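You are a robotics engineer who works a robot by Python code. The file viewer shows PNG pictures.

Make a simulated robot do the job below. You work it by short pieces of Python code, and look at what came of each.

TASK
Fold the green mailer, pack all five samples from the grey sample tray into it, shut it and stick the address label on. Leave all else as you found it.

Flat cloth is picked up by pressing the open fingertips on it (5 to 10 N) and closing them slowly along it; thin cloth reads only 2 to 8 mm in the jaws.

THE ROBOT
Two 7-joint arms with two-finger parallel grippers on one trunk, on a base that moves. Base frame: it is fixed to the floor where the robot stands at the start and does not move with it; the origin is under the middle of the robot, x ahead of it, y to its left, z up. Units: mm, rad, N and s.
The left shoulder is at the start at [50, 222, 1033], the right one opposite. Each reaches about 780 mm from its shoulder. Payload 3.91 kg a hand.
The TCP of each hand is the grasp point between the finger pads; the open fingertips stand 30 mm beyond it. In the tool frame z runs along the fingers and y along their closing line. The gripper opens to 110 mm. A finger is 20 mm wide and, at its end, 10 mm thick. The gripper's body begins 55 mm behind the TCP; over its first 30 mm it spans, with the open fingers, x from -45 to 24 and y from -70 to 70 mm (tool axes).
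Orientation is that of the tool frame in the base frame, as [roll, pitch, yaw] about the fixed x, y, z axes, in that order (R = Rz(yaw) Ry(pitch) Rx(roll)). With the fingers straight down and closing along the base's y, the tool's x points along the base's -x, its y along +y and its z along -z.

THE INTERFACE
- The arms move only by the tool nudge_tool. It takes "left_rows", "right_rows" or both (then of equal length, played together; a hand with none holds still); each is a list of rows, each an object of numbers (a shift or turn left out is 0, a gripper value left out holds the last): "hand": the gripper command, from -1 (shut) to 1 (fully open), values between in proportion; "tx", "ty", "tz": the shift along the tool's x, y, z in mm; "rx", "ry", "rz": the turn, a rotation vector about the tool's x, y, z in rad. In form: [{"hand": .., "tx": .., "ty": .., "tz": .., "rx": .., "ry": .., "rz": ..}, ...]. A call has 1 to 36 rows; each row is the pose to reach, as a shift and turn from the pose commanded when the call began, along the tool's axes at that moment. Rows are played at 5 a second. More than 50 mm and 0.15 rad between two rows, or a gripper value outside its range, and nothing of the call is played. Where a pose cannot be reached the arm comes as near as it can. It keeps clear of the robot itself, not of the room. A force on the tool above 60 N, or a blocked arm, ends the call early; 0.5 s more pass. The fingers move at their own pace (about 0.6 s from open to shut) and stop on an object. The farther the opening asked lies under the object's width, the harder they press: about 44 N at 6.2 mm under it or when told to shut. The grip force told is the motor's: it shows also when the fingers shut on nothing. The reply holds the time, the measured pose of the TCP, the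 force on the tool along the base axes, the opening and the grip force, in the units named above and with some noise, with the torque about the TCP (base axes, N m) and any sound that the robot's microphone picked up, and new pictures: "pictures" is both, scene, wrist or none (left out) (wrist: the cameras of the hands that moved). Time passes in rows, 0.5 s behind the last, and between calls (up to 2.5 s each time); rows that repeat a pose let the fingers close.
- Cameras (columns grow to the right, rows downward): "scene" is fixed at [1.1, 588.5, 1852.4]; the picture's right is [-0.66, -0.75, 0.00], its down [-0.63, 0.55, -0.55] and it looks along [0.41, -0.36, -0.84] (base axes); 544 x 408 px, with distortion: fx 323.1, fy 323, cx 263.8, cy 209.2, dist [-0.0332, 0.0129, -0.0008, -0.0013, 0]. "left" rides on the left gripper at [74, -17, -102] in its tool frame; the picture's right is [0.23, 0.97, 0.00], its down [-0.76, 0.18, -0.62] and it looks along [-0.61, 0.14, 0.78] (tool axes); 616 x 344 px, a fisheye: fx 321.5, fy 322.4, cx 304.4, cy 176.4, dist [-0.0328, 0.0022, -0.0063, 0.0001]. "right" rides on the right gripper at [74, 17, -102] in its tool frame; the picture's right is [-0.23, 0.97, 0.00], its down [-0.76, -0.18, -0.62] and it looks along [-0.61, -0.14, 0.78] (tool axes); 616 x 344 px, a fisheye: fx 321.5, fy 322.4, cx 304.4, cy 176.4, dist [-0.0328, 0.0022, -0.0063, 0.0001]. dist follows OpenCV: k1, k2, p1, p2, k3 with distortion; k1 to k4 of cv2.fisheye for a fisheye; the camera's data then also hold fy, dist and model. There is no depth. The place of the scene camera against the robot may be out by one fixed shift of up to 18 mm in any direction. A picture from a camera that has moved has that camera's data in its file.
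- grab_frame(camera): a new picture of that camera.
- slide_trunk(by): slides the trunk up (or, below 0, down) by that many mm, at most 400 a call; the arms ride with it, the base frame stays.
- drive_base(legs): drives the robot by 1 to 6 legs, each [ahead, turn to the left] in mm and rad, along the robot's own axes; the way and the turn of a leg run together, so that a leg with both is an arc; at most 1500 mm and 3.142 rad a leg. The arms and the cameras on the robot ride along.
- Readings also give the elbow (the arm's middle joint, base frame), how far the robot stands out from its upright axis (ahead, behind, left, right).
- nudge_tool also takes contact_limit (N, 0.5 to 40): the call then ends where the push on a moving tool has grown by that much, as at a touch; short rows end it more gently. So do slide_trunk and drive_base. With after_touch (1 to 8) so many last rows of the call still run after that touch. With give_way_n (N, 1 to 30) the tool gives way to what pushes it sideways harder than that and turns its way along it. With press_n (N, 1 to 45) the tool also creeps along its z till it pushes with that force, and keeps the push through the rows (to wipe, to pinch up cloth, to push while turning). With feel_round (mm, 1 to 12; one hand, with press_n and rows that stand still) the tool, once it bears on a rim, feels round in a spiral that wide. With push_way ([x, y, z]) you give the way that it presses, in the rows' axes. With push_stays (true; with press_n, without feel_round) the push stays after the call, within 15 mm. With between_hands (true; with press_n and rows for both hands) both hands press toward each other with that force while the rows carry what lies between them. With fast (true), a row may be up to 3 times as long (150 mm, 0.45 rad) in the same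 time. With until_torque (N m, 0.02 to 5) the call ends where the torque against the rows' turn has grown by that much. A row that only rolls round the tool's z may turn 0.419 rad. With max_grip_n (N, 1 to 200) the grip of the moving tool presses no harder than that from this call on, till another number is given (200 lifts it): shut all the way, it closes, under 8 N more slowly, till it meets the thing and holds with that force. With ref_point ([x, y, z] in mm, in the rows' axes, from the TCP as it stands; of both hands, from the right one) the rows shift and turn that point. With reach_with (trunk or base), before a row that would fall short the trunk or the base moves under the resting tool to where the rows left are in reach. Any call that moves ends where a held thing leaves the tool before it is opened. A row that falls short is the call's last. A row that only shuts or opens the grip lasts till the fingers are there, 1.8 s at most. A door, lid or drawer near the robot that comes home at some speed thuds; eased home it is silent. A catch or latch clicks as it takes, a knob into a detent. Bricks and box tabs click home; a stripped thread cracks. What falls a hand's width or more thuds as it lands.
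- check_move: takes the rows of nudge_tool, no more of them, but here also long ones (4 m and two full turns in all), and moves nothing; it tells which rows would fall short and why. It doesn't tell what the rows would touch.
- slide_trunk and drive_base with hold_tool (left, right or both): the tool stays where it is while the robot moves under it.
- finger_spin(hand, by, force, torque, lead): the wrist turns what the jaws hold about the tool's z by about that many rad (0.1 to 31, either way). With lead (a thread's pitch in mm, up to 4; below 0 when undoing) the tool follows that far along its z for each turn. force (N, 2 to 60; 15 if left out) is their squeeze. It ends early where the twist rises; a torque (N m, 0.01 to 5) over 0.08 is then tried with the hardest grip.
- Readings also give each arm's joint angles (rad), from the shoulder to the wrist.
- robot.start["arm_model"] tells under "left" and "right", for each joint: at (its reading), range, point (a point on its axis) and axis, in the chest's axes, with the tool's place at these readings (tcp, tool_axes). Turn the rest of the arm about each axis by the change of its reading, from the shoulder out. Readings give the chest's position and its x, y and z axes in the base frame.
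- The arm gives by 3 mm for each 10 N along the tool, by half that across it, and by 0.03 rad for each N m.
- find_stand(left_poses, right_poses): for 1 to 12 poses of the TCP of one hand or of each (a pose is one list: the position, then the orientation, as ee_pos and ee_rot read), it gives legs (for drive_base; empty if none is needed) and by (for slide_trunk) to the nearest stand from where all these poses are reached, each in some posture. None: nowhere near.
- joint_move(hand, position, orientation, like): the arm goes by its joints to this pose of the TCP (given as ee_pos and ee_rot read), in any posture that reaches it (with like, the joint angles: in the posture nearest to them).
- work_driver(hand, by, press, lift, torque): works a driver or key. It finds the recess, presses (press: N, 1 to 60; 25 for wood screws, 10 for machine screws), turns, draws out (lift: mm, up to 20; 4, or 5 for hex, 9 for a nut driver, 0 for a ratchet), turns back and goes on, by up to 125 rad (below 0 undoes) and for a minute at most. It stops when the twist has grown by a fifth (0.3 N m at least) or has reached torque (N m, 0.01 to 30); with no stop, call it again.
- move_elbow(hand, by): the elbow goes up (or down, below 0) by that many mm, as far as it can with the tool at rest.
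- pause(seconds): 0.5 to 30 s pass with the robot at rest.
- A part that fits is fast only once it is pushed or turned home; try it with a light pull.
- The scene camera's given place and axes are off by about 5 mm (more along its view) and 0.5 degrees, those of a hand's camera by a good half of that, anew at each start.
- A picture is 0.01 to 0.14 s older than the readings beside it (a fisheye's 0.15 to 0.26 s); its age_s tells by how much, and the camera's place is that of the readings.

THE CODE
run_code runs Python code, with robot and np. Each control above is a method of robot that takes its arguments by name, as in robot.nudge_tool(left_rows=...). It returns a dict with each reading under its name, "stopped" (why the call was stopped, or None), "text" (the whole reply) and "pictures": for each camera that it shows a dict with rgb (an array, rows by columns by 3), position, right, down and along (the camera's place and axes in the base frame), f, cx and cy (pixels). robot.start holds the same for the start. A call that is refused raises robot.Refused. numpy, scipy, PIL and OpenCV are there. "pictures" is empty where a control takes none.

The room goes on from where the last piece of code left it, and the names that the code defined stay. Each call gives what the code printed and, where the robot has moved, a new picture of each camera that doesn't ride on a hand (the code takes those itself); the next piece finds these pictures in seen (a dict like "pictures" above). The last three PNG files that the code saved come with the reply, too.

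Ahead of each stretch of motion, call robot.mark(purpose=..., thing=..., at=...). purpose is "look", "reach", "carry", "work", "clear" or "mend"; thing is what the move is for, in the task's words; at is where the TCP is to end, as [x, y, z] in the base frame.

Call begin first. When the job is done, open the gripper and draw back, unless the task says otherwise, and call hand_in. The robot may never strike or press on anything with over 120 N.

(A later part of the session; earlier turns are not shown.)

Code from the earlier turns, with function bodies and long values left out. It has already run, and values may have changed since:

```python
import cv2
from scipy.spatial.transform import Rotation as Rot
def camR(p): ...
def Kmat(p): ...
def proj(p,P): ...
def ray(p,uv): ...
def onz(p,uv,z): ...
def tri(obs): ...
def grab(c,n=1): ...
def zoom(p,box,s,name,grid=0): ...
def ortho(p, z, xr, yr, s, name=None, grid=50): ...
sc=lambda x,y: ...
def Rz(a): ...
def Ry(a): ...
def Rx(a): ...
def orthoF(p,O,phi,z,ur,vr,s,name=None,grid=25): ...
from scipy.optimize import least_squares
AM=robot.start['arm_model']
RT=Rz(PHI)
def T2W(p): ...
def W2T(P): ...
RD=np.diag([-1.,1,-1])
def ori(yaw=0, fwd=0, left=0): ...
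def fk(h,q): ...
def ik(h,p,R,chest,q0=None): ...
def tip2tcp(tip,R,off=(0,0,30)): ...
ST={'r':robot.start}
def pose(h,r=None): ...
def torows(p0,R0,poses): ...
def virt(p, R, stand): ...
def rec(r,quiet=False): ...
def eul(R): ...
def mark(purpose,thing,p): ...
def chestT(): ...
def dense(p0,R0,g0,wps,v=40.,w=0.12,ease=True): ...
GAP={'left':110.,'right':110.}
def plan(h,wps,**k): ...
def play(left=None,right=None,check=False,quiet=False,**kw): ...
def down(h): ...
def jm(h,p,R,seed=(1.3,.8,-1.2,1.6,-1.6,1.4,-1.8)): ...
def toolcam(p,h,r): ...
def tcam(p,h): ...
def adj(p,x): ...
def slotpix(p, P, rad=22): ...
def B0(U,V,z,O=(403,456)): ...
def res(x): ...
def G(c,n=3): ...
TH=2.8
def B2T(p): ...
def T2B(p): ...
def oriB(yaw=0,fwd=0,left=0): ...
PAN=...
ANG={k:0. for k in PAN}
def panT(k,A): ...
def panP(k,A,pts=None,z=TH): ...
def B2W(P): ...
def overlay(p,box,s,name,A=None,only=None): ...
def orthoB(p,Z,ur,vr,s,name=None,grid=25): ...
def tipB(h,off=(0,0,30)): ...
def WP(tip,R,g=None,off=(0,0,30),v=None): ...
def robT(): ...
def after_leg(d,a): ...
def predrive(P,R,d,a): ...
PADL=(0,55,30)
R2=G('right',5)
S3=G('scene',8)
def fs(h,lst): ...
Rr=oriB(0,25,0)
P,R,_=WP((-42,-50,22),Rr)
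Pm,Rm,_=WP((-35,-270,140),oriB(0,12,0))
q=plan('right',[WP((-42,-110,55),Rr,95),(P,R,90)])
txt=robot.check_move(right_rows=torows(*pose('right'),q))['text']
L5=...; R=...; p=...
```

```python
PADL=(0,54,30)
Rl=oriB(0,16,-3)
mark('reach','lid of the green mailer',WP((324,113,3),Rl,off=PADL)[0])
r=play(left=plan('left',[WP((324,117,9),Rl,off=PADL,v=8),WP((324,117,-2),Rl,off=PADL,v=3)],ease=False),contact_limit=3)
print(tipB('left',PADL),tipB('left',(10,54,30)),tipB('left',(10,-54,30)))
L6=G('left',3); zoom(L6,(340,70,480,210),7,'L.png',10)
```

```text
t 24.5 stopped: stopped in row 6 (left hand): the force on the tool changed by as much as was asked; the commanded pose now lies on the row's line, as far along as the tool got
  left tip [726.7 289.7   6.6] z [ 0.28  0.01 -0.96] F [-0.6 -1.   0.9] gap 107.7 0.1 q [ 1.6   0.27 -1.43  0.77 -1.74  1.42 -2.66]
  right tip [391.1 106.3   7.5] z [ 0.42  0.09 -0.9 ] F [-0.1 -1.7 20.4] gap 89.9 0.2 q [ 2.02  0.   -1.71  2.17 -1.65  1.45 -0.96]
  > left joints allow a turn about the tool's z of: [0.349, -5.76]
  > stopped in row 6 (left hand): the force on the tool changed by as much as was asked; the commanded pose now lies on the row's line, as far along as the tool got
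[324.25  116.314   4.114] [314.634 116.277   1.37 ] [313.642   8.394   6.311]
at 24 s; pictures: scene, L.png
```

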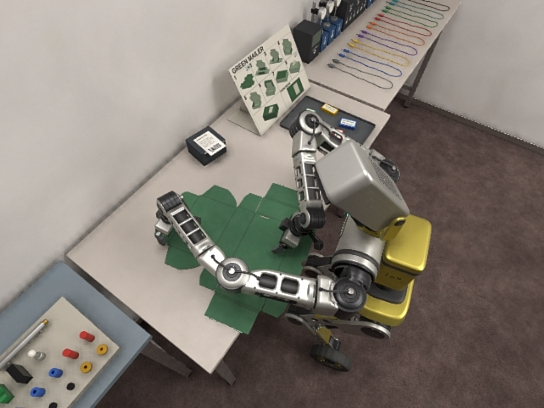

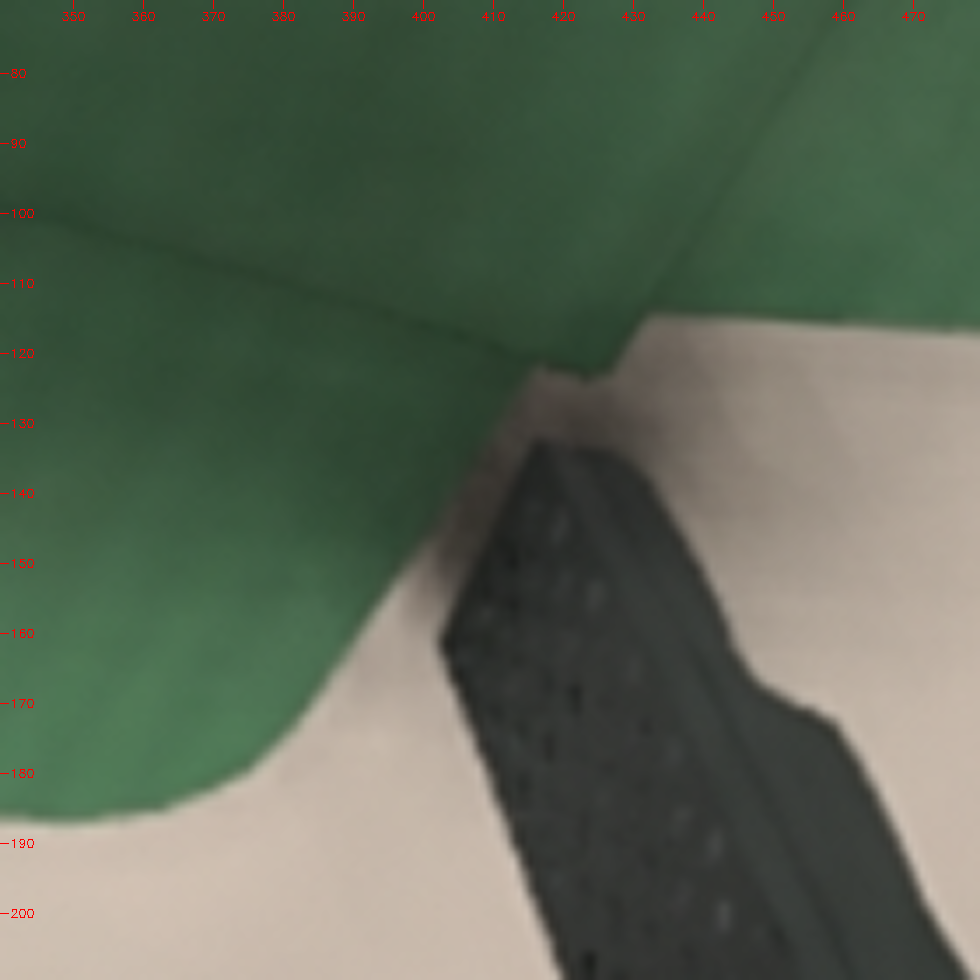

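```python
ref=(7,54,29.5)
c=tipB('left',ref); print(c)
q=[WP((c[0],v,c[2]-.3),Rl,off=ref) for v in (114.2,112.4,111.2,110.6)]
ths=[.6,1.8,3.6,6,9,12.5,16.5,21,25.5,30,34.5,39,43.5,48,52.5,57,61.5,65.5,68.5,70]
r0=c[0]-80; vv=110.6; du=0
for i,t in enumerate(ths):
    dv=np.interp(t,[0,30,70],[.45,.4,.25]); vv-=dv
    rr=r0-2*min(t/30,1); U=80+rr*np.cos(np.radians(t)); Z=c[2]+rr*np.sin(np.radians(t))
    du+=dv*160/(U+50)*.7
    R=oriB(0,np.interp(t,[0,20,70],[16,16,27]),-np.interp(t,[0,16,40,70],[3,5,14,22]))
    w=WP((U+du,vv,Z),R,off=ref); q.append(w)
    n=np.array([-np.sin(np.radians(t)),0,np.cos(np.radians(t))])
    cl=[(T2B(w[0]+R@np.array(o))-[80+du,0,3.4])@n for o in ((-10,-54,30),(10,-54,30),(-45,-30,-55))]
    if i%4==3: print(t,np.round(cl,1),round(vv,1),round(du,1))
txt=robot.check_move(left_rows=torows(*pose('left'),q))['text']; print(txt)
if 'every row' in txt:
    mark('work','lid and back wall of the green mailer',q[-1][0])
    r=play(left=q)
    L7=G('left',1); zoom(L7,(0,0,616,344),2,'L.png')
```

```text
[317.381 116.311   2.673]
6 [ 8.7  5.2 96.8] 108.8 0.5
21 [10.3 12.  88.6] 107.1 1.1
39 [17.6 24.  79.1] 105.6 1.6
57 [18.8 29.7 61.1] 104.3 2.1
70 [17.4 31.  44.6] 103.2 2.7
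every row is in reach
t 30.3 stopped: None
  left tip [568.9 249.4 243.2] z [ 0.49 -0.29 -0.82] F [-0.5  0.2 -0.4] gap 107.8 0.0 q [ 1.85  0.75 -1.1   1.6  -1.44  1.63 -2.3 ]
  right tip [391.4 106.1   7.5] z [ 0.42  0.09 -0.9 ] F [ 0.1 -1.6 20.2] gap 89.9 0.1 q [ 2.02  0.   -1.71  2.17 -1.65  1.45 -0.96]
  > left joints allow a turn about the tool's z of: [0.698, -5.236]
at 30 s; pictures: scene, L.png
```

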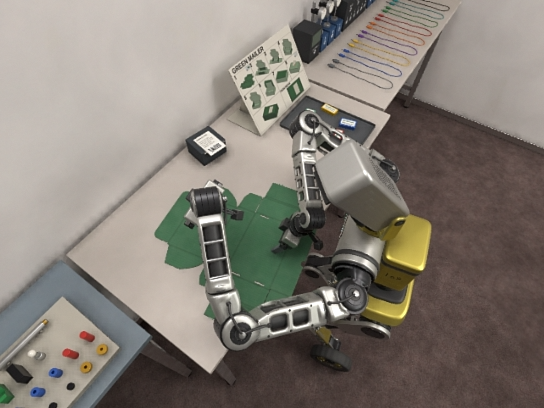

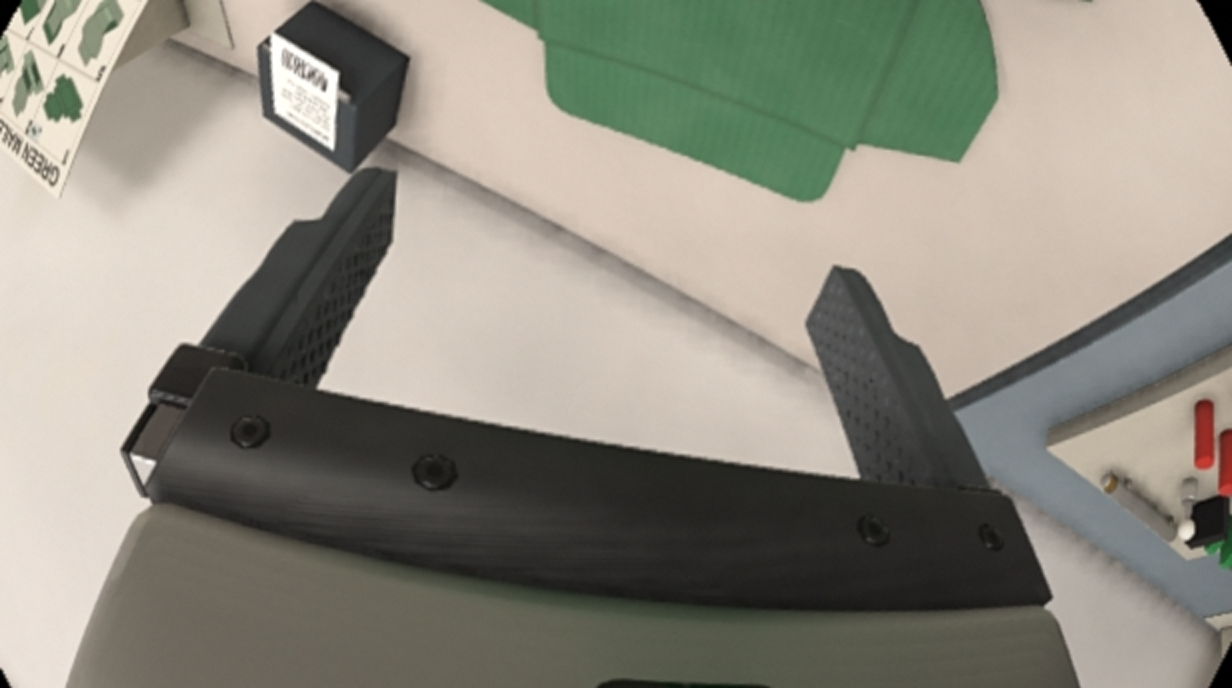

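```python
L7=G('left',4); S4=G('scene',8)
orthoB(L7,TH,(170,400),(-200,200),3.2,'oL.png',25)
d=np.abs(S4['rgb'].astype(int)-S3['rgb'].astype(int)).sum(2)
a=overlay(S4,(145,170,325,345),5,'ov.png')
```

```text
at 30 s; pictures: oL.png, ov.png
```

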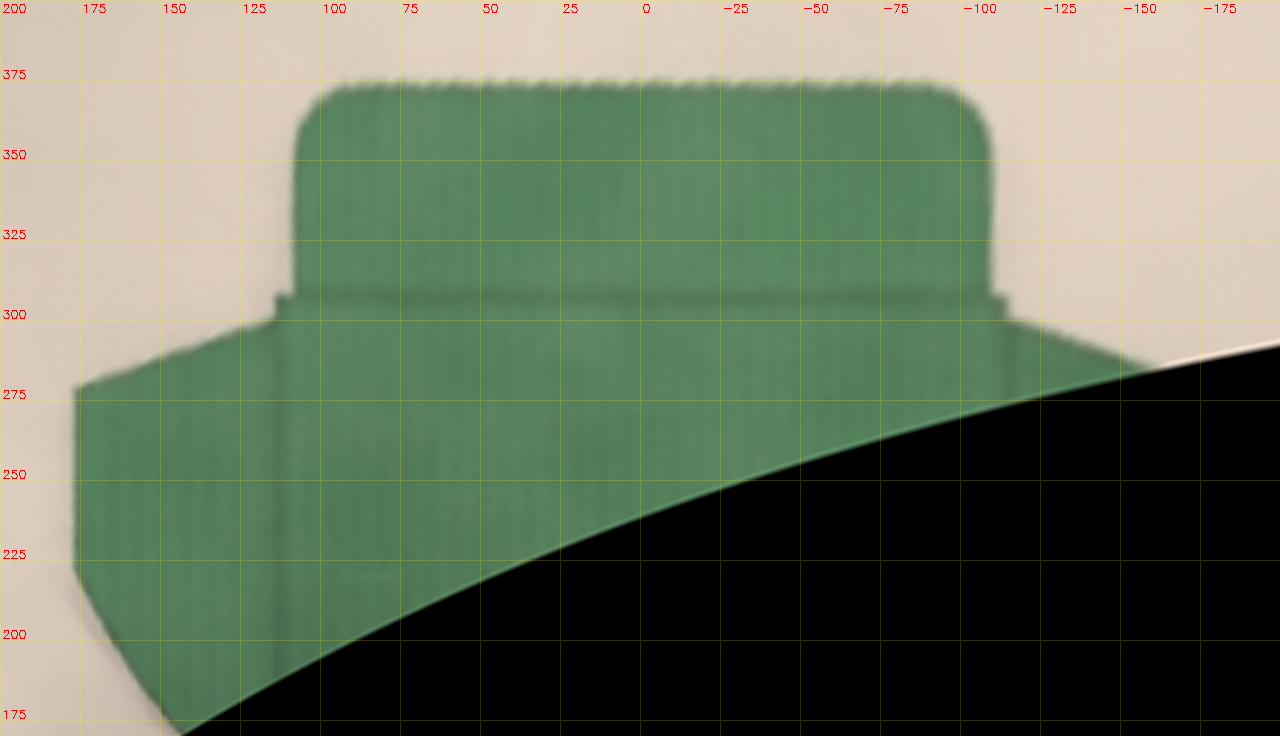

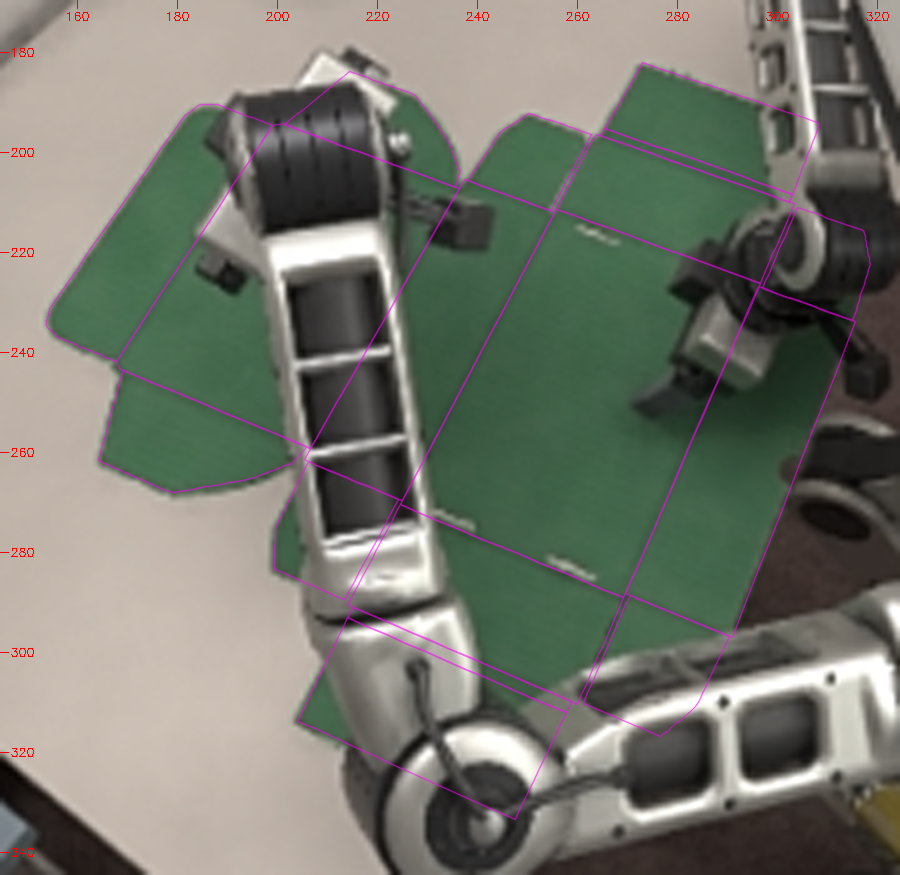

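```python
BOX=[421.9,163.5,np.radians(11.45)]
def boxd(P,lo,hi):
    d=np.maximum(np.maximum(np.array(lo)-P,P-np.array(hi)),0); o=np.linalg.norm(d,axis=1)
    ins=np.minimum(P-np.array(lo),np.array(hi)-P).min(1); return np.where(o>0,o,-ins)
def capd(P,a,b,r):
    a=np.array(a,float); b=np.array(b,float); t=np.clip((P-a)@(b-a)/((b-a)@(b-a)),0,1); return np.linalg.norm(P-a-t[:,None]*(b-a),axis=1)-r
from matplotlib.path import Path as MP
```

```text
Traceback (most recent call last):
  File "code24", line 8, in <module>
    from matplotlib.path import Path as MP
ModuleNotFoundError: No module named 'matplotlib'
at 30 s; pictures: none, as the robot has not moved
```

```python
SAMP={}
for k,(par,pt,ax,poly) in PAN.items():
    P=np.array(poly,float); lo,hi=P.min(0),P.max(0)
    g=[(a,b) for a in np.arange(lo[0],hi[0],6) for b in np.arange(lo[1],hi[1],6) if cv2.pointPolygonTest(P.astype(np.float32),(float(a),float(b)),False)>0]
    for i in range(len(P)): g+=list(np.linspace(P[i],P[(i+1)%len(P)],int(np.linalg.norm(P[i]-P[(i+1)%len(P)])/3)+2))
    SAMP[k]=np.c_[np.array(g),np.full(len(g),2.2)]
def cloud(A,M=None):
    out={}
    for k in PAN:
        R,t=panT(k,A); P=SAMP[k]@R.T+t
        if M is not None: P=P@M[0].T+M[1]
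        out[k]=P@Rz(BOX[2]).T+[BOX[0],BOX[1],0]
    return out
def handd(h,p,R,g,P,elbow=None):
    Q=(P-p)@R; cy=-17 if h=='left' else 17; d={}
    d['f+']=np.minimum(boxd(Q,(-10,g/2,5),(10,g/2+10,30)),boxd(Q,(-11,g/2,-55),(11,g/2+16,5)))
    d['f-']=np.minimum(boxd(Q,(-10,-g/2-10,5),(10,-g/2,30)),boxd(Q,(-11,-g/2-16,-55),(11,-g/2,5)))
    d['body']=np.minimum(boxd(Q,(-45,-70,-85),(24,70,-55)),boxd(Q,(-45,-60,-125),(35,60,-85)))
    d['cam']=boxd(Q,(50,cy-22,-145),(100,cy+22,-92)); d['wrist']=capd(Q,(0,0,-150),(0,0,-190),50)
    if elbow is not None: d['fore']=capd(P,p+R@[0,0,-190],elbow,45)
    return {k:v.min() for k,v in d.items()}
TAB=np.array([(u,v,0.8) for u in np.arange(319,900,8) for v in np.arange(-400,566,8)])
def clear(h,w,A,g=None,M=None,elbow=None,lim=15,skip=()):
    C=cloud(A,M); C['table']=TAB; out=[]
    for k,P in C.items():
        for part,d in handd(h,w[0],w[1],w[2] if g is None else g,P,elbow).items():
            if d<lim and (k,part[0]) not in skip and k not in skip: out.append(f'{part}/{k}:{d:.0f}')
    return ' '.join(out)
def rotB(pt,ax,deg):
    R=Rot.from_rotvec(np.array(ax,float)*np.radians(deg)).as_matrix(); p=np.array(pt,float); return R,p-R@p
def moveW(w,M,g=None):
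    RB=Rz(BOX[2]); return (B2T(M[0]@T2B(w[0])+M[1]),RB@M[0]@RB.T@w[1],w[2] if g is None else g)
wG=WP((-116,108,2),oriB(42,0,-90),50)
wPre=WP((-116-.67*75,108+.74*75,2),oriB(42,0,-90),50)
qL=np.array(ST['r']['left_joint angles'])
for w in (wPre,wG)+tuple(moveW(wG,rotB((79,0,2),(0,1,0),t)) for t in (25,50,75))+tuple(moveW(wG,rotB((-79,0,2),(0,1,0),t)) for t in (45,90,125)):
    qL,e,el=ik('left',w[0],w[1],chestT(),q0=qL); print(round(e,1),qL.round(2),T2B(el).round(),T2B(w[0]+w[1]@[0,0,-190]).round())
ql=plan('left',[WP((20,200,170),oriB(10,15,-45),80),WP((-140,200,50),oriB(35,0,-78),55),wPre,wG])
play(left=ql,check=True)
wH=WP((106,-62,6),oriB(0,-14,0),90)
qr=plan('right',[WP((-30,-52,25),oriB(0,20,0)),WP((100,-62,25),oriB(0,-12,0)),wH]); play(right=qr,check=True)
qR,e,el=ik('right',wH[0],wH[1],chestT(),q0=ST['r']['right_joint angles']); print(e,qR,T2B(el))
for t in (55,65,75,85):
    A=dict(ANG); A['back']=t; print(t,clear('right',wH,A,M=rotB((79,0,2),(0,1,0),t),elbow=el,lim=25,skip=('back','table','lid','ebR')))
```

```text
145.1 [ 1.7   2.52 -2.04  2.29 -0.56  1.15 -2.95] [-432.  343.  136.] [-313.  327.    2.]
105.3 [ 1.79  2.52 -2.22  2.46 -0.7   0.83 -2.95] [-428.  340.  112.] [-263.  271.    2.]
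67.3 [ 1.35  2.52 -1.74  2.46 -0.19  0.93 -2.95] [-428.  344.  221.] [-231.  271.  147.]
17.4 [ 1.12  2.52 -0.96  2.46 -0.15  0.94 -2.04] [-408.  337.  284.] [-141.  271.  264.]
0.0 [ 0.49  2.41 -0.45  2.1   0.02  1.08 -1.74] [-289.  331.  373.] [-10. 271. 333.]
49.9 [ 1.09  2.52 -1.81  2.46 -0.18  0.88 -2.95] [-410.  340.  277.] [-209.  271.  132.]
1.5 [ 0.35  2.5  -0.93  2.46  0.05  0.88 -2.15] [-274.  312.  394.] [-79. 271. 186.]
0.0 [-0.22  2.43 -0.54  2.14  0.15  1.22 -1.77] [-143.  297.  385.] [ 27. 271. 153.]
17 rows: left hand would fall short: row 12, 13, 14, 15, 16, 17 (row 12: joint 2, 7 at its end (1 is at the shoulder); short by 11.0 mm and 0.035 rad; another posture of the arm reaches the last pose; with reach_with the robot looks for a place from which the rows are in reach)
7 rows: every row is in reach
0.00899515544157251 [ 1.659 -0.318 -1.536  0.746 -1.329  1.793 -2.247] [ -41.888 -268.168  199.232]
55 f+/base:18 f-/base:18 f-/outR:20 fore/efR:13
65 f+/base:18 f-/base:18 f-/outR:20 fore/outR:16 fore/spR:18 fore/inR:18 fore/efR:-15
75 f+/base:18 f-/base:18 cam/base:-1 fore/base:25 cam/front:2 fore/front:9 f-/outR:20 fore/outR:7 fore/spR:12 fore/inR:12 fore/efR:-42
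85 f+/base:18 f-/base:18 cam/base:-17 fore/base:12 cam/front:-21 fore/front:-17 f-/outR:19 fore/outR:5 fore/spR:15 fore/inR:17 fore/efR:-43
at 30 s; pictures: scene
```

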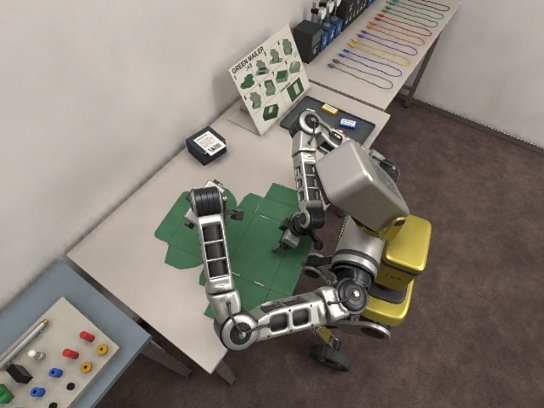

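```python
def ikseq(h,ws,c,q0,names=None,pr=True):
    out=[]
    for i,w in enumerate(ws):
        q0,e,el=ik(h,w[0],w[1],c,q0=q0); out.append((q0,e,el))
        if pr: print('  ',names[i] if names else i,round(e,1),q0.round(2),T2B(el).round())
    return out
for dz,a in ((120,15),(190,15),(190,25)):
    print('dz',dz,'a',a); c=chestT()+[0,0,dz]
    wG=WP((-122,106,2),oriB(a,0,-90),50); wPre=(wG[0]-wG[1]@[0,0,100],wG[1],50)
    ws=[WP((20,250,170),oriB(10,10,-45)),wPre,wG]+[moveW(wG,rotB((79,0,2),(0,1,0),t)) for t in (25,50,73)]+[moveW(wG,rotB((-79,0,2),(0,1,0),t)) for t in (0,45,80)]
    ikseq('left',ws,c,np.array(ST['r']['left_joint angles']),'mid pre grip b25 b50 b73 f0 f45 f80'.split())
    wH=WP((112,-62,6),oriB(0,-12,0),90)
    (qR,e,el),=ikseq('right',[wH],c,np.array(ST['r']['right_joint angles']))
    for t in (65,75):
        A=dict(ANG); A['back']=t; print(t,clear('right',wH,A,M=rotB((79,0,2),(0,1,0),t),elbow=el,lim=15,skip=('back','table','lid','ebR')))
```

```text
dz 120 a 15
   mid 0.0 [ 1.93  2.09 -1.66  1.97 -0.93  1.48 -2.9 ] [-312.  399.  247.]
   pre 116.0 [ 2.25  2.52 -2.35  1.76 -0.8   1.76 -2.95] [-378.  329.  137.]
   grip 98.9 [ 2.13  2.52 -2.52  2.17 -0.96  1.28 -2.95] [-395.  330.  156.]
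   b25 7.1 [ 1.9   2.52 -2.39  2.24 -0.64  1.2  -2.95] [-421.  337.  206.]
   b50 0.0 [ 1.8   2.27 -2.06  2.3  -0.48  1.1  -2.34] [-365.  381.  245.]
   b73 0.0 [ 1.79  1.93 -1.9   2.1  -0.37  1.1  -1.82] [-270.  409.  269.]
   f0 98.9 [ 2.13  2.52 -2.52  2.17 -0.96  1.28 -2.95] [-395.  330.  156.]
   f45 3.2 [ 1.96  2.52 -2.52  2.14 -0.77  1.23 -2.69] [-415.  334.  189.]
   f80 0.0 [ 1.88  2.2  -2.48  2.13 -0.63  1.13 -2.11] [-346.  386.  229.]
   0 0.0 [ 1.45 -0.33 -1.68  0.73 -1.43  1.58 -2.29] [ -43. -266.  259.]
65 
75 cam/base:0 cam/front:3 fore/front:13 fore/efR:-13
dz 190 a 15
   mid 0.0 [ 2.26  2.21 -2.02  1.96 -1.15  1.51 -2.95] [-313.  381.  254.]
   pre 140.8 [ 2.28  2.52 -2.49  1.7  -0.94  1.64 -2.95] [-374.  326.  200.]
   grip 131.5 [ 2.09  2.52 -2.52  2.12 -1.06  1.25 -2.95] [-401.  331.  234.]
   b25 28.3 [ 2.01  2.52 -2.52  2.11 -0.78  1.24 -2.95] [-410.  333.  249.]
   b50 0.0 [ 1.98  2.28 -2.39  2.17 -0.62  1.1  -2.46] [-359.  374.  278.]
   b73 0.0 [ 2.01  1.93 -2.3   2.03 -0.45  1.08 -1.98] [-264.  406.  314.]
   f0 131.5 [ 2.09  2.52 -2.52  2.12 -1.06  1.25 -2.95] [-401.  331.  234.]
   f45 52.3 [ 1.99  2.52 -2.52  2.06 -0.89  1.25 -2.69] [-413.  334.  255.]
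   f80 40.1 [ 2.18  2.52 -2.52  2.04 -1.02  1.39 -1.92] [-389.  329.  217.]
   0 4.1 [ 1.25 -0.35 -1.57  0.63 -1.69  1.53 -2.35] [ -56. -256.  278.]
65 
75 cam/base:0 cam/front:3 fore/front:9 fore/efR:-8
dz 190 a 25
   mid 0.0 [ 2.26  2.21 -2.02  1.96 -1.15  1.51 -2.95] [-313.  381.  254.]
   pre 154.5 [ 2.07  2.52 -2.5   1.87 -0.95  1.35 -2.95] [-403.  332.  237.]
   grip 135.7 [ 1.97  2.52 -2.52  2.2  -1.07  1.03 -2.95] [-415.  334.  258.]
   b25 31.2 [ 1.89  2.52 -2.52  2.21 -0.79  1.01 -2.95] [-422.  336.  275.]
   b50 0.0 [ 1.78  2.3  -2.25  2.31 -0.68  0.91 -2.41] [-377.  375.  312.]
   b73 0.0 [ 1.79  1.93 -2.03  2.14 -0.59  0.98 -1.82] [-271.  408.  336.]
   f0 135.7 [ 1.97  2.52 -2.52  2.2  -1.07  1.03 -2.95] [-415.  334.  258.]
   f45 40.6 [ 1.87  2.52 -2.52  2.16 -0.91  1.04 -2.7 ] [-424.  336.  280.]
   f80 22.5 [ 2.16  2.52 -2.52  2.13 -1.15  1.31 -1.83] [-392.  330.  221.]
   0 4.1 [ 1.25 -0.35 -1.57  0.63 -1.69  1.53 -2.35] [ -56. -256.  278.]
65 
75 cam/base:0 cam/front:3 fore/front:9 fore/efR:-8
at 30 s; pictures: none, as the robot has not moved
```

```python
rng=np.random.default_rng(0)
def gik(h,w,c,n=25):
    lo,hi=np.array(AM[h]['range']).T; sols=[]
    for i in range(n):
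        q,e,el=ik(h,w[0],w[1],c,q0=rng.uniform(lo+.1,hi-.1))
        if e<2 and not any(np.abs(q-s[0]).max()<.7 for s in sols): sols.append((q,el))
    return sols
for dz in (0,120):
  for nm,w in (('side15',WP((-122,106,2),oriB(15,0,-90))),('side0',WP((-122,106,2),oriB(0,0,-90)))):
    print(dz,nm)
    for q,el in gik('left',w,chestT()+[0,0,dz],30): print('   ',q.round(2),T2B(el).round())
```

```text
0 side15
    [ 0.49  2.03 -1.81  2.3   0.37  1.19  1.72] [-248.  394.  272.]
    [-0.53 -0.07  1.12  2.3  -0.93  1.96 -2.73] [-387.  139.  -88.]
    [ 1.97  0.79  2.31  2.3  -2.27 -1.76 -2.19] [-16. 292. 239.]
    [ 0.59  2.04 -1.88  2.3  -2.81 -1.17 -1.38] [-260.  395.  268.]
    [-1.1   0.32  0.85  2.3   2.45 -1.44 -0.08] [-461.  267.   37.]
    [2.92 1.11 1.82 2.3  0.59 1.33 1.42] [-161.  376.  284.]
    [1.74 0.62 2.34 2.3  0.93 1.96 0.79] [ 19. 248. 200.]
    [-0.9   2.2  -0.92  2.3  -2.35 -1.59 -2.03] [-64. 330. 267.]
0 side0
    [ 1.9   0.58  2.36  2.2  -2.32 -1.84 -2.16] [ 18. 236. 238.]
    [ 2.05  2.52 -2.37  2.2   2.55 -1.48 -0.14] [-406.  334.   55.]
    [-0.55  0.17  0.93  2.2   2.29 -1.96  0.38] [-371.  205.  -80.]
    [ 0.44  1.96 -1.58  2.2   0.19  1.25  1.95] [-229.  397.  260.]
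    [-0.01  1.99 -1.26  2.2  -2.81 -1.3  -1.37] [-183.  385.  278.]
    [-0.55  0.17  0.93  2.2  -0.86  1.96 -2.76] [-371.  205.  -80.]
    [2.72 1.06 2.14 2.2  0.47 1.38 1.57] [-130.  363.  288.]
    [1.77 0.47 2.34 2.2  0.86 1.96 0.87] [ 35. 205. 212.]
    [-0.9   2.3  -0.8   2.2   0.68  1.58  1.26] [-47. 307. 280.]
    [ 1.24  2.07 -2.12  2.2  -0.11  1.24  2.33] [-313.  401.  205.]
120 side15
    [-0.6  -0.07  0.89  1.94  1.96 -1.96 -0.08] [-402.  139.   41.]
    [-1.1   1.6  -0.4   1.94 -2.62 -1.23 -1.69] [-178.  402.  278.]
    [ 1.04  1.59 -2.52  1.94 -2.66 -1.21 -1.65] [-190.  405.  277.]
    [ 2.92  1.56  1.88  1.94 -2.64 -1.22 -1.67] [-184.  404.  278.]
    [-0.49  1.59 -1.    1.94  0.5   1.22  1.47] [-183.  404.  278.]
    [ 0.22  1.58 -1.7   1.94 -2.65 -1.21 -1.66] [-186.  404.  278.]
    [ 0.67  1.59 -2.15  1.94  0.49  1.21  1.49] [-188.  405.  278.]
120 side0
    [ 0.53  1.57 -1.83  1.86  0.21  1.23  1.77] [-181.  403.  274.]
    [-1.04  0.91  0.26  1.86 -0.51  1.34  2.47] [-338.  375.  187.]
    [-1.1   1.07  0.19  1.86  2.8  -1.27 -0.83] [-306.  393.  214.]
    [-0.61  0.19  0.7   1.86  2.04 -1.96 -0.1 ] [-382.  209.   47.]
    [2.46 1.58 2.52 1.86 0.2  1.23 1.78] [-182.  403.  274.]
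at 30 s; pictures: none, as the robot has not moved
```

```python
def oriD(yaw,tilt,roll=0): return Rz(BOX[2]+np.radians(yaw))@Ry(-np.radians(tilt))@Rz(np.radians(roll))@RD
def arcpt(c,r,t,s=-1): return np.array([c+s*r*np.cos(np.radians(t)),2+r*np.sin(np.radians(t))])
Rk=oriD(25,48,0)
lifter=[WP((-141,-5,-20),Rk,0)]
for t in (20,45,72):
    a=arcpt(79,205,t); lifter.append(WP((a[0]-8,-25,a[1]-8),Rk,0))
wH=WP((112,55,6),oriB(0,-10,0),90)
print(robot.find_stand(left_poses=[T2W(wH[0]).tolist()+eul(wH[1])],right_poses=[T2W(w[0]).tolist()+eul(w[1]) for w in lifter])['text'])
for d,dz in ((70,200),(95,200),(95,150)):
    c=chestT()+Rz(BOX[2])@[-d,0,dz]; print('d',d,'dz',dz)
    ikseq('right',lifter,c,np.array(ST['r']['right_joint angles']))
    (qq,e,el),=ikseq('left',[wH],c,np.array([1.6,.3,-1.4,.8,-1.7,1.4,-2.6]))
    for t in (60,68,75):
        A=dict(ANG); A['back']=t; print(t,clear('left',wH,A,M=rotB((79,0,2),(0,1,0),t),elbow=el,lim=15,skip=('back','table','lid','ebL')))
print([ (T2B(w[0]+w[1]@[0,0,-190]).round(),T2B(w[0]+w[1]@[80,17,-115]).round()) for w in lifter])
```

```text
legs: [[0.0, -0.785], [-106.1, 0.0], [0.0, 0.262]]
by: 100.0
d 70 dz 200
   0 16.9 [ 1.31 -0.35 -2.33  1.92 -2.81  1.42 -1.02] [-125. -261.  290.]
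   1 0.0 [ 1.5  -0.24 -2.19  2.16 -2.78  1.49 -1.04] [-109. -295.  342.]
   2 0.0 [ 1.68 -0.1  -1.96  2.18 -2.57  1.37 -1.22] [-107. -333.  400.]
   3 0.0 [ 1.79  0.01 -1.86  2.   -2.39  1.14 -1.47] [-115. -365.  433.]
   0 0.0 [ 1.26  0.7  -1.57  1.28 -1.62  1.44 -2.36] [-57. 241. 300.]
60 
68 cam/base:12
75 cam/base:-4 cam/front:-2 fore/front:7 fore/efL:2
d 95 dz 200
   0 12.6 [ 1.36 -0.35 -2.35  1.88 -2.81  1.35 -1.  ] [-146. -262.  302.]
   1 0.0 [ 1.56 -0.22 -2.2   2.11 -2.76  1.39 -1.04] [-132. -299.  360.]
   2 0.0 [ 1.75 -0.1  -2.    2.12 -2.55  1.25 -1.21] [-134. -335.  420.]
   3 0.0 [ 1.85 -0.01 -1.92  1.91 -2.35  1.02 -1.47] [-143. -359.  451.]
   0 0.0 [ 1.26  0.63 -1.54  1.12 -1.62  1.45 -2.45] [-74. 221. 297.]
60 
68 cam/base:12 fore/efL:14
75 cam/base:-4 cam/front:-2 fore/front:-2 fore/efL:-3
d 95 dz 150
   0 0.0 [ 1.48 -0.35 -2.28  2.01 -2.79  1.41 -0.96] [-139. -263.  286.]
   1 0.0 [ 1.69 -0.2  -2.07  2.2  -2.62  1.4  -1.07] [-132. -307.  350.]
   2 0.0 [ 1.86 -0.05 -1.87  2.16 -2.39  1.26 -1.28] [-142. -346.  402.]
   3 0.0 [ 1.92  0.03 -1.81  1.92 -2.21  1.06 -1.59] [-151. -370.  421.]
   0 0.0 [ 1.34  0.68 -1.53  1.21 -1.58  1.55 -2.41] [-73. 232. 270.]
60 
68 cam/base:12 fore/front:12 fore/efL:-1
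75 cam/base:-4 cam/front:-2 fore/front:-9 fore/efL:-16
[(array([-289.,  -74.,  127.]), array([-294.,  -58.,   18.])), (array([-270.,  -94.,  211.]), array([-275.,  -78.,  102.])), (array([-222.,  -94.,  286.]), array([-227.,  -78.,  177.])), (array([-141.,  -94.,  336.]), array([-146.,  -78.,  227.]))]
at 30 s; pictures: scene
```

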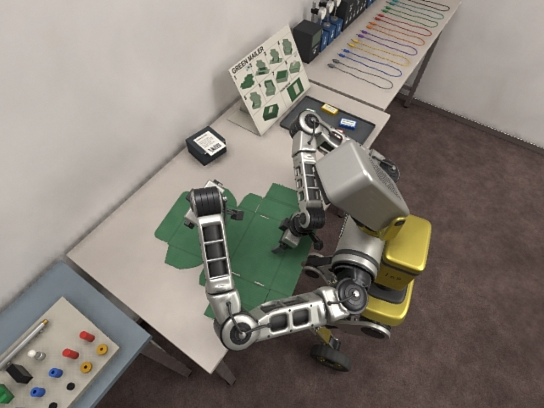

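```python
wH=WP((112,55,20),oriB(0,-10,0),90)
mark('mend','back wall of the green mailer',wH[0])
rec(robot.slide_trunk(by=170),True)
rec(robot.drive_base(legs=[[-125,0]]))
print(T2B(chestT()),tipB('left'),tipB('right'))
Rk=oriD(18,45,0)
ql=plan('left',[WP((105,55,70),oriB(0,-8,0),92),wH])
qr=plan('right',[WP((-182,-48,40),oriD(16,43,0),10),WP((-178,-45,-12),Rk,0)])
play(left=ql,right=qr,check=True)
```

```text
t 34.5 stopped: None
  left tip [448.6 224.4 412.4] z [ 0.49 -0.29 -0.82] F [-0.2 -0.1  0.4] gap 107.8 0.0 q [ 1.85  0.75 -1.1   1.59 -1.44  1.62 -2.31]
  right tip [268.3  81.1 169.4] z [ 0.41  0.09 -0.91] F [-0.1  0.  -0.7] gap 89.9 0.1 q [ 2.    0.   -1.73  2.18 -1.67  1.44 -0.95]
[-462.456  -94.277  344.   ] [ 38.255  54.408 412.365] [-166.932  -50.289  169.407]
11 rows: every row is in reach
at 34 s; pictures: scene
```

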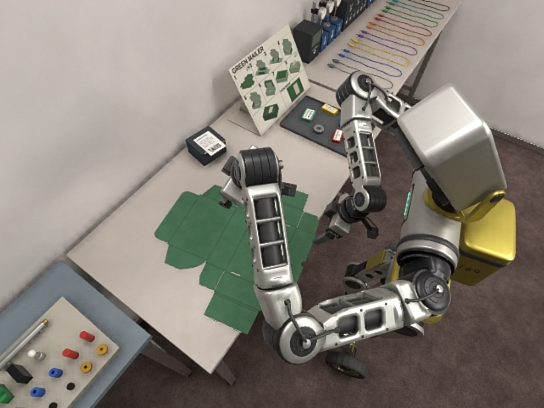

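```python
def touch_press(h,n,depth=24,thing='green mailer',purpose='work'):
    p,R=pose(h)
    r=play(**{h:dense(p,R,GAP[h],[(p-[0,0,depth],R,None)],v=5,ease=False)},contact_limit=4,quiet=True)
    print('touch',tipB(h).round(1),r['stopped'] is not None)
    p,R=pose(h); mark(purpose,thing,p)
    return play(**{h:[(p,R,None)]*3},press_n=n,push_way=down(h),push_stays=True)
mark('reach','back wall of the green mailer',wH[0]-[0,0,15])
play(left=ql,right=qr,quiet=True)
touch_press('left',22,thing='back wall of the green mailer')
R3=G('right',3); L8=G('left',3)
overlay(R3,(0,0,616,344),2,'R.png'); overlay(L8,(0,0,616,344),2,'L.png')
el=W2T(ST['r']['left_elbow']); print(T2B(el),tipB('right'))
for t in (60,68,72):
    A=dict(ANG); A['back']=t; print(t,clear('left',pose('left')+(90,),A,M=rotB((79,0,2),(0,1,0),t),elbow=el,lim=15,skip=('back','table','lid','ebL')))
```

```text
touch [111.7  55.8   6.3] True
t 40.0 stopped: None
  left tip [520.8 240.9   5.8] z [-0.17 -0.03 -0.99] F [-6.2  0.6 22.4] gap 90.6 0.0 q [ 1.35  0.03 -1.54  0.32 -1.62  1.54 -2.86]
  right tip [254.6  82.6 -11.4] z [ 0.62  0.35 -0.71] F [-1.  -0.2  1.3] gap 0.0 34.1 q [ 1.48 -0.25 -2.36  2.15 -2.69  1.59 -0.69]
  > left joints allow a turn about the tool's z of: [0.175, -5.934]
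[-124.652  117.143  283.3  ] [-180.053  -46.114  -11.4  ]
60 
68 cam/base:12 fore/front:-4 fore/efL:9
72 cam/base:2 cam/front:6 fore/front:-13 fore/efL:4
at 40 s; pictures: scene, R.png, L.png
```

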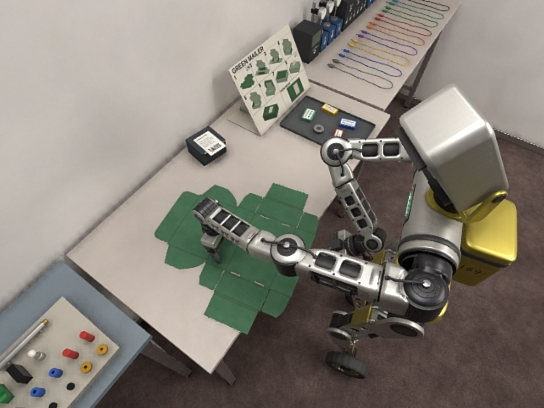

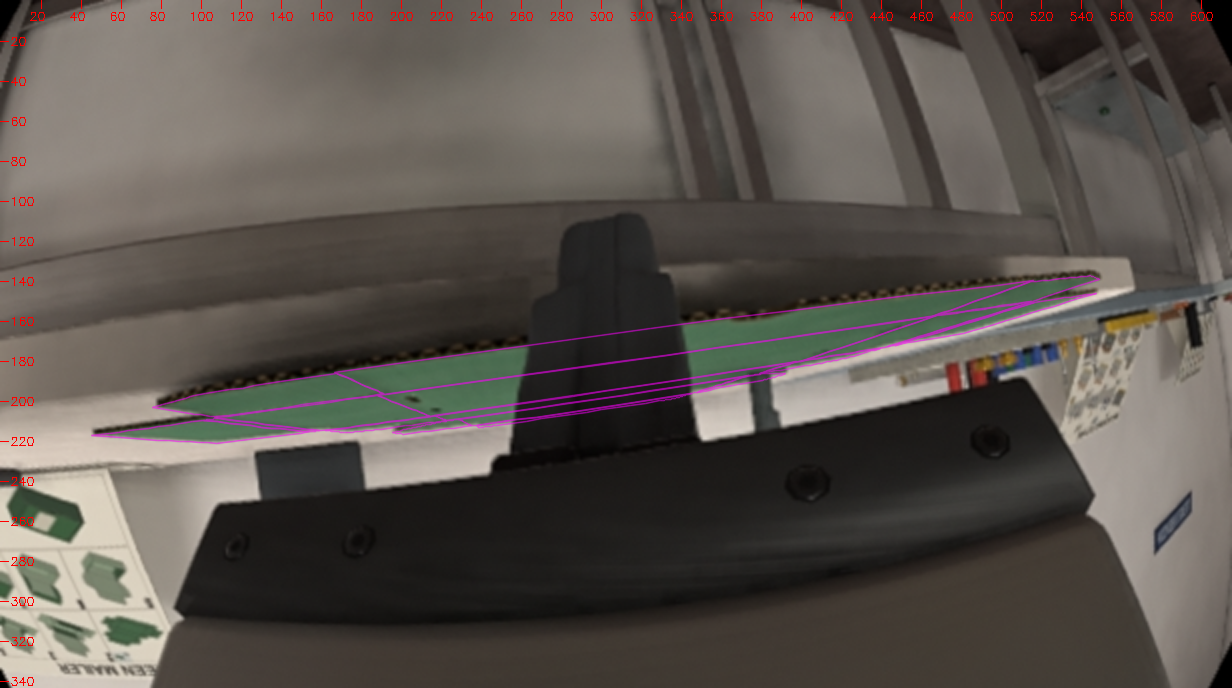

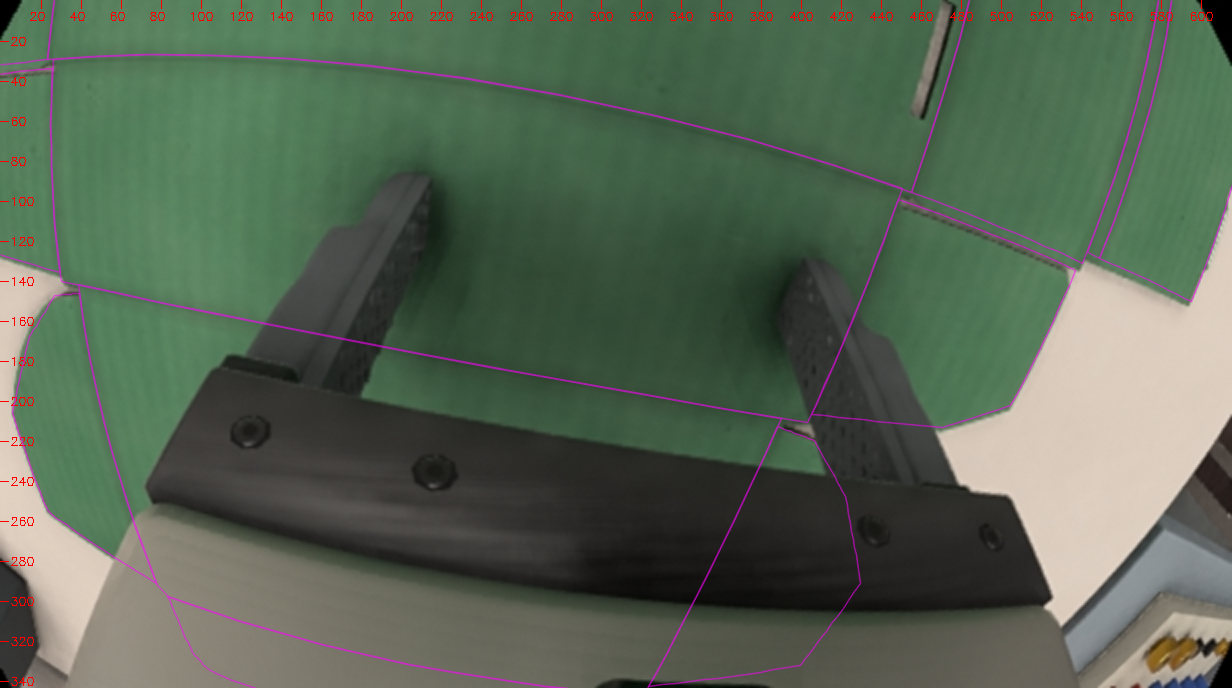

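```python
def FB(h): return np.array(ST['r'][h+'_contact_force'])@RT@Rz(BOX[2])
def meanF(h,n=12):
    # readings only: no motion
    return np.mean([np.array(robot.check_move(**{h+'_rows':[{'tx':0}]})[h+'_contact_force']) for i in range(n)],0)@RT@Rz(BOX[2])
face=(-10,0,10); corner=(-10,0,30)
q=plan('right',[WP((-153,-45,-6),Rk,off=face)],v=12,ease=False)
for t in (1,3.5,7,11.5,16.5,22,27.5,33,38.5,44,49,54,58,61.5,64):
    if t<=40: a=arcpt(79,229,t); w=WP((a[0],-45,a[1]-1),Rk,off=face)
    else: a=arcpt(79,209,t); w=WP((a[0]-2,-39,a[1]),Rk,off=corner)
    q.append(w)
q+=[q[-1]]*3
print([T2B(w[0]).round().tolist() for w in q])
txt=robot.check_move(right_rows=torows(*pose('right'),q))['text']; print(txt)
if 'every row' in txt:
    mark('work','back wall of the green mailer',q[-1][0])
    r=play(right=q)
    print(FB('right'),FB('left'))
    A=dict(ANG)
    R4=G('right',2); zoom(R4,(0,0,616,344),2,'R.png'); S5=G('scene',4); zoom(S5,(145,120,385,345),5,'S.png',20)
```

```text
[[-192.0, -52.0, 6.0], [-183.0, -51.0, 2.0], [-175.0, -50.0, -2.0], [-166.0, -49.0, -6.0], [-163.0, -49.0, 5.0], [-163.0, -49.0, 15.0], [-162.0, -49.0, 29.0], [-159.0, -49.0, 47.0], [-154.0, -49.0, 66.0], [-147.0, -49.0, 87.0], [-138.0, -49.0, 107.0], [-127.0, -49.0, 126.0], [-114.0, -49.0, 144.0], [-100.0, -48.0, 161.0], [-87.0, -48.0, 174.0], [-73.0, -48.0, 185.0], [-61.0, -48.0, 193.0], [-50.0, -48.0, 200.0], [-42.0, -48.0, 204.0], [-42.0, -48.0, 204.0], [-42.0, -48.0, 204.0], [-42.0, -48.0, 204.0]]
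every row is in reach
t 44.5 stopped: None
  left tip [522.2 240.2   4.6] z [-0.17 -0.03 -0.99] F [-5.8  0.8 22.3] gap 90.6 0.0 q [ 1.35  0.02 -1.54  0.3  -1.62  1.53 -2.87]
  right tip [408.9 118.2 182.2] z [ 0.62  0.34 -0.71] F [-0.3 -1.1 -1.4] gap 0.0 33.8 q [ 1.95  0.19 -1.93  2.06 -2.2   1.2  -1.35]
  > right joints allow a turn about the tool's z of: [5.236, -2.443]
[-0.466 -0.996 -1.4  ] [-5.507  1.916 22.3  ]
at 45 s; pictures: scene, R.png, S.png
```

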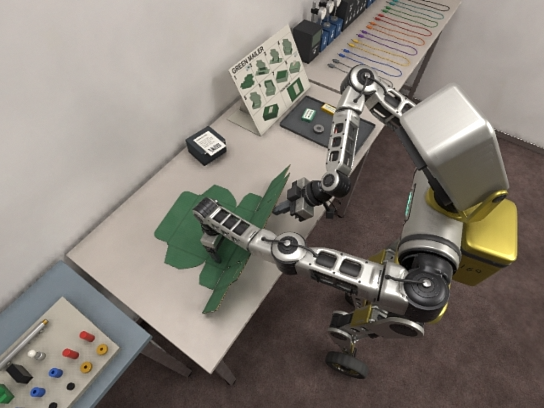

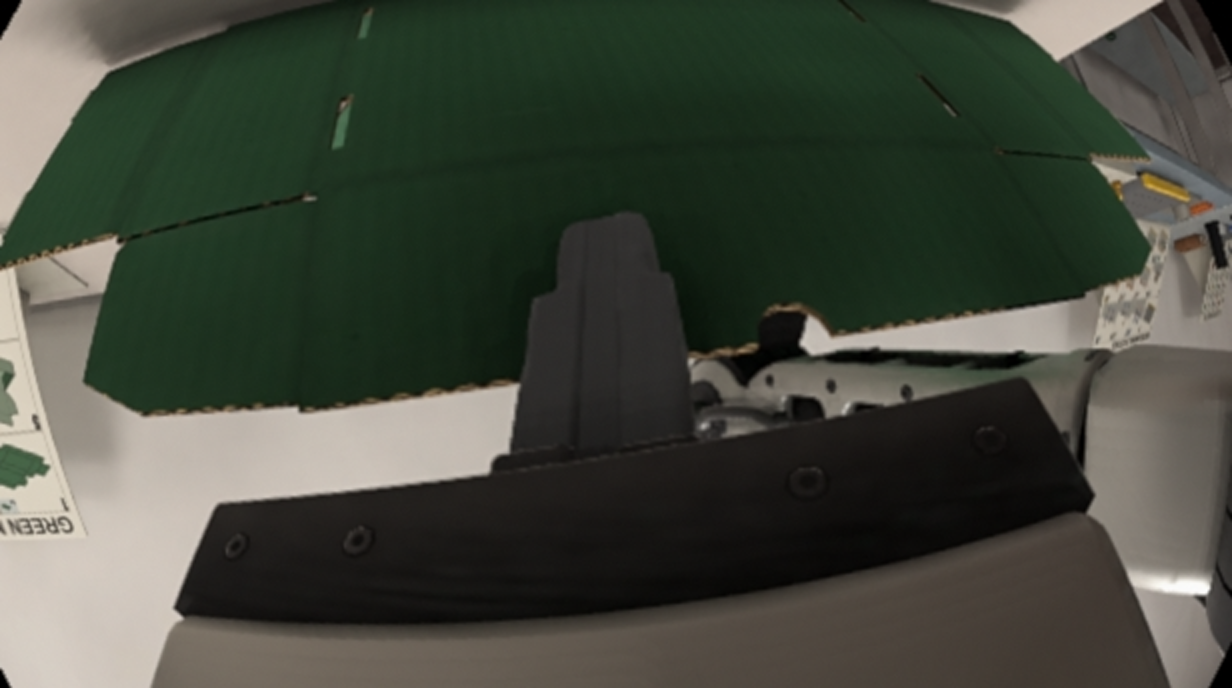

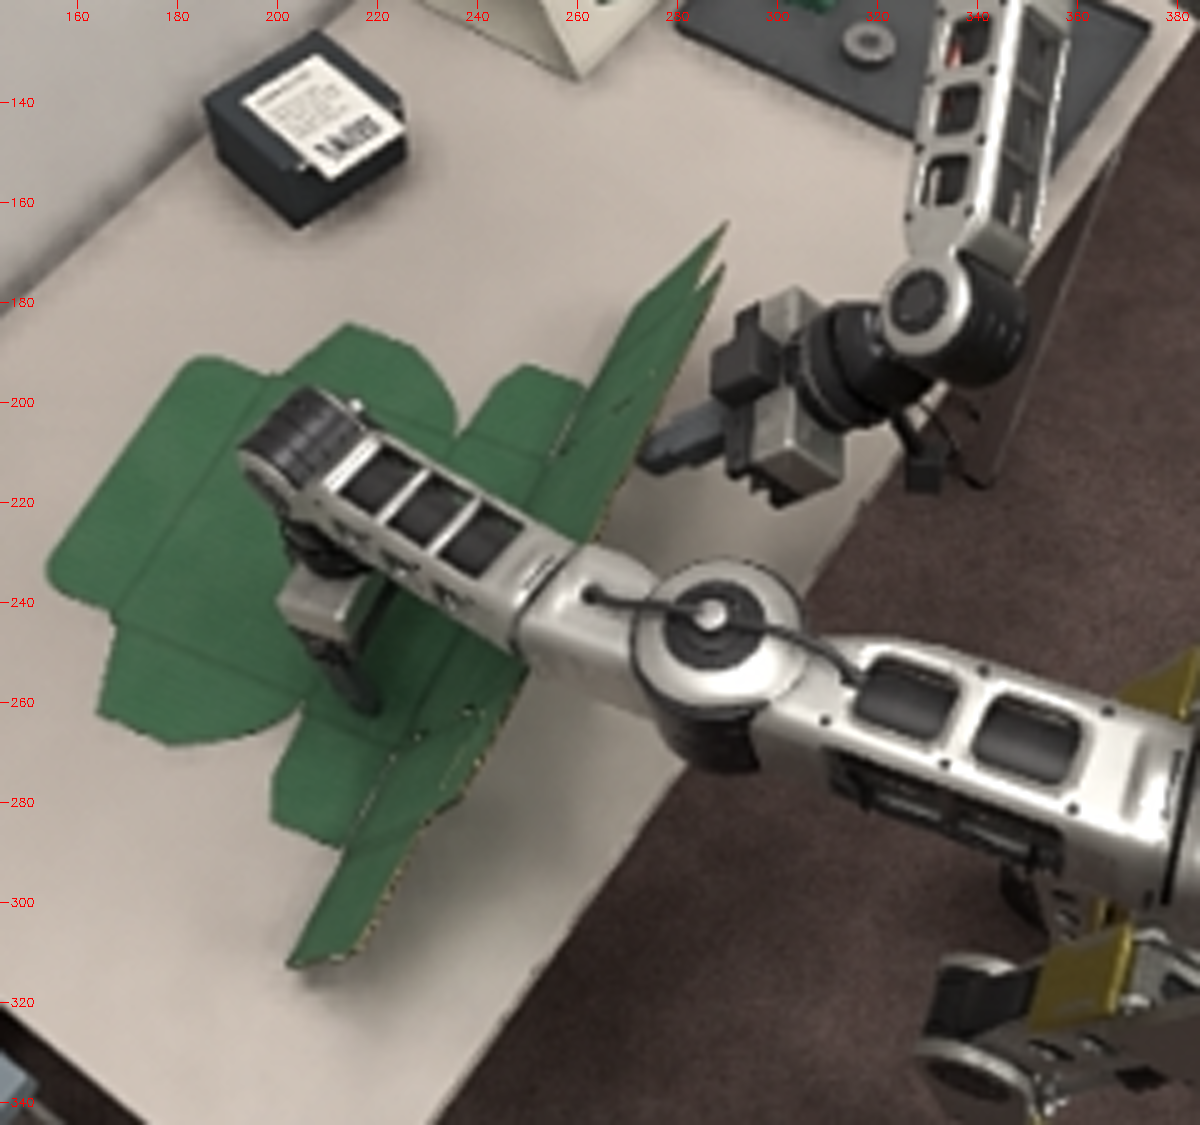

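```python
def fitA(pts,keys,A0=None,Mf=None,boxfree=False):
    A0=dict(A0 or ANG); B0_=list(BOX)
    def f(x):
        A=dict(A0); A.update(zip(keys,x[:len(keys)])); out=[]
        if boxfree: BOX[:]=[B0_[0]+x[-3],B0_[1]+x[-2],B0_[2]+x[-1]/100]
        for p,k,uv,px in pts:
            P=panP(k,A,[uv],2.2)[0]
            if Mf: M=Mf(A); P=M[0]@P+M[1]
            out+=list(proj(p,B2W(P))[0]-px)
        return np.r_[out,0.002*(x[:len(keys)]-[A0[k] for k in keys])]
    s=least_squares(f,[A0[k]+.01 for k in keys]+([0.01]*3 if boxfree else [])); f(s.x)
    B1=list(BOX); BOX[:]=B0_
    print({k:round(v,1) for k,v in zip(keys,s.x)},'box',np.round([B1[0],B1[1],np.degrees(B1[2])],1),'res',s.fun[:2*len(pts)].round(1))
    A=dict(A0); A.update(zip(keys,s.x)); return A,B1
def px(x,y,s=2,o=(0,0)): return np.array([(x+.5)/s-.5+o[0],(y+.5)/s-.5+o[1]])
Mb=lambda A:rotB((79,0,TH/2),(0,1,0),A['back'])
A0=dict(ANG); A0['back']=60
fitA([(R4,'front',(-151,-122),px(302,410)),(R4,'efR',(-133,-196),px(85,382)),(R4,'base',(-79,-122),px(313,197)),(R4,'base',(-79,122),px(997,151)),(R4,'front',(-151,122),px(1086,294))],['back','front'],A0,Mb)
wps=[]
for t in (50,38,25,12):
    a=arcpt(79,225,t); wps.append(WP((a[0],-45,a[1]-1),Rk,off=face))
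q=plan('right',wps,v=28); q+=[q[-1]]*2
mark('reach','front wall of the green mailer',q[-1][0])
r=play(right=q); print(FB('right'))
R5=G('right',2); zoom(R5,(0,0,616,344),2,'R.png'); S5=G('scene',4); zoom(S5,(145,120,385,345),5,'S.png',20)
```

```text
{'back': np.float64(63.7), 'front': np.float64(3.9)} box [421.9 163.5  11.5] res [-5.8  1.1 -3.6  0.9 -2.  -1.4 -7.1 -0.5 -4.8  1.7]
t 46.8 stopped: None
  left tip [522.2 240.2   4.5] z [-0.17 -0.03 -0.99] F [-3.4  0.6 20.5] gap 90.6 0.1 q [ 1.35  0.02 -1.54  0.3  -1.62  1.53 -2.87]
  right tip [296.6  96.1  27.1] z [ 0.62  0.35 -0.71] F [-3.1 -0.7  1. ] gap 0.0 33.8 q [ 1.58 -0.1  -2.24  2.17 -2.65  1.49 -0.85]
  > right joints allow a turn about the tool's z of: [4.189, -2.443]
[-3.22  -0.038  1.   ]
at 47 s; pictures: scene, R.png, S.png
```

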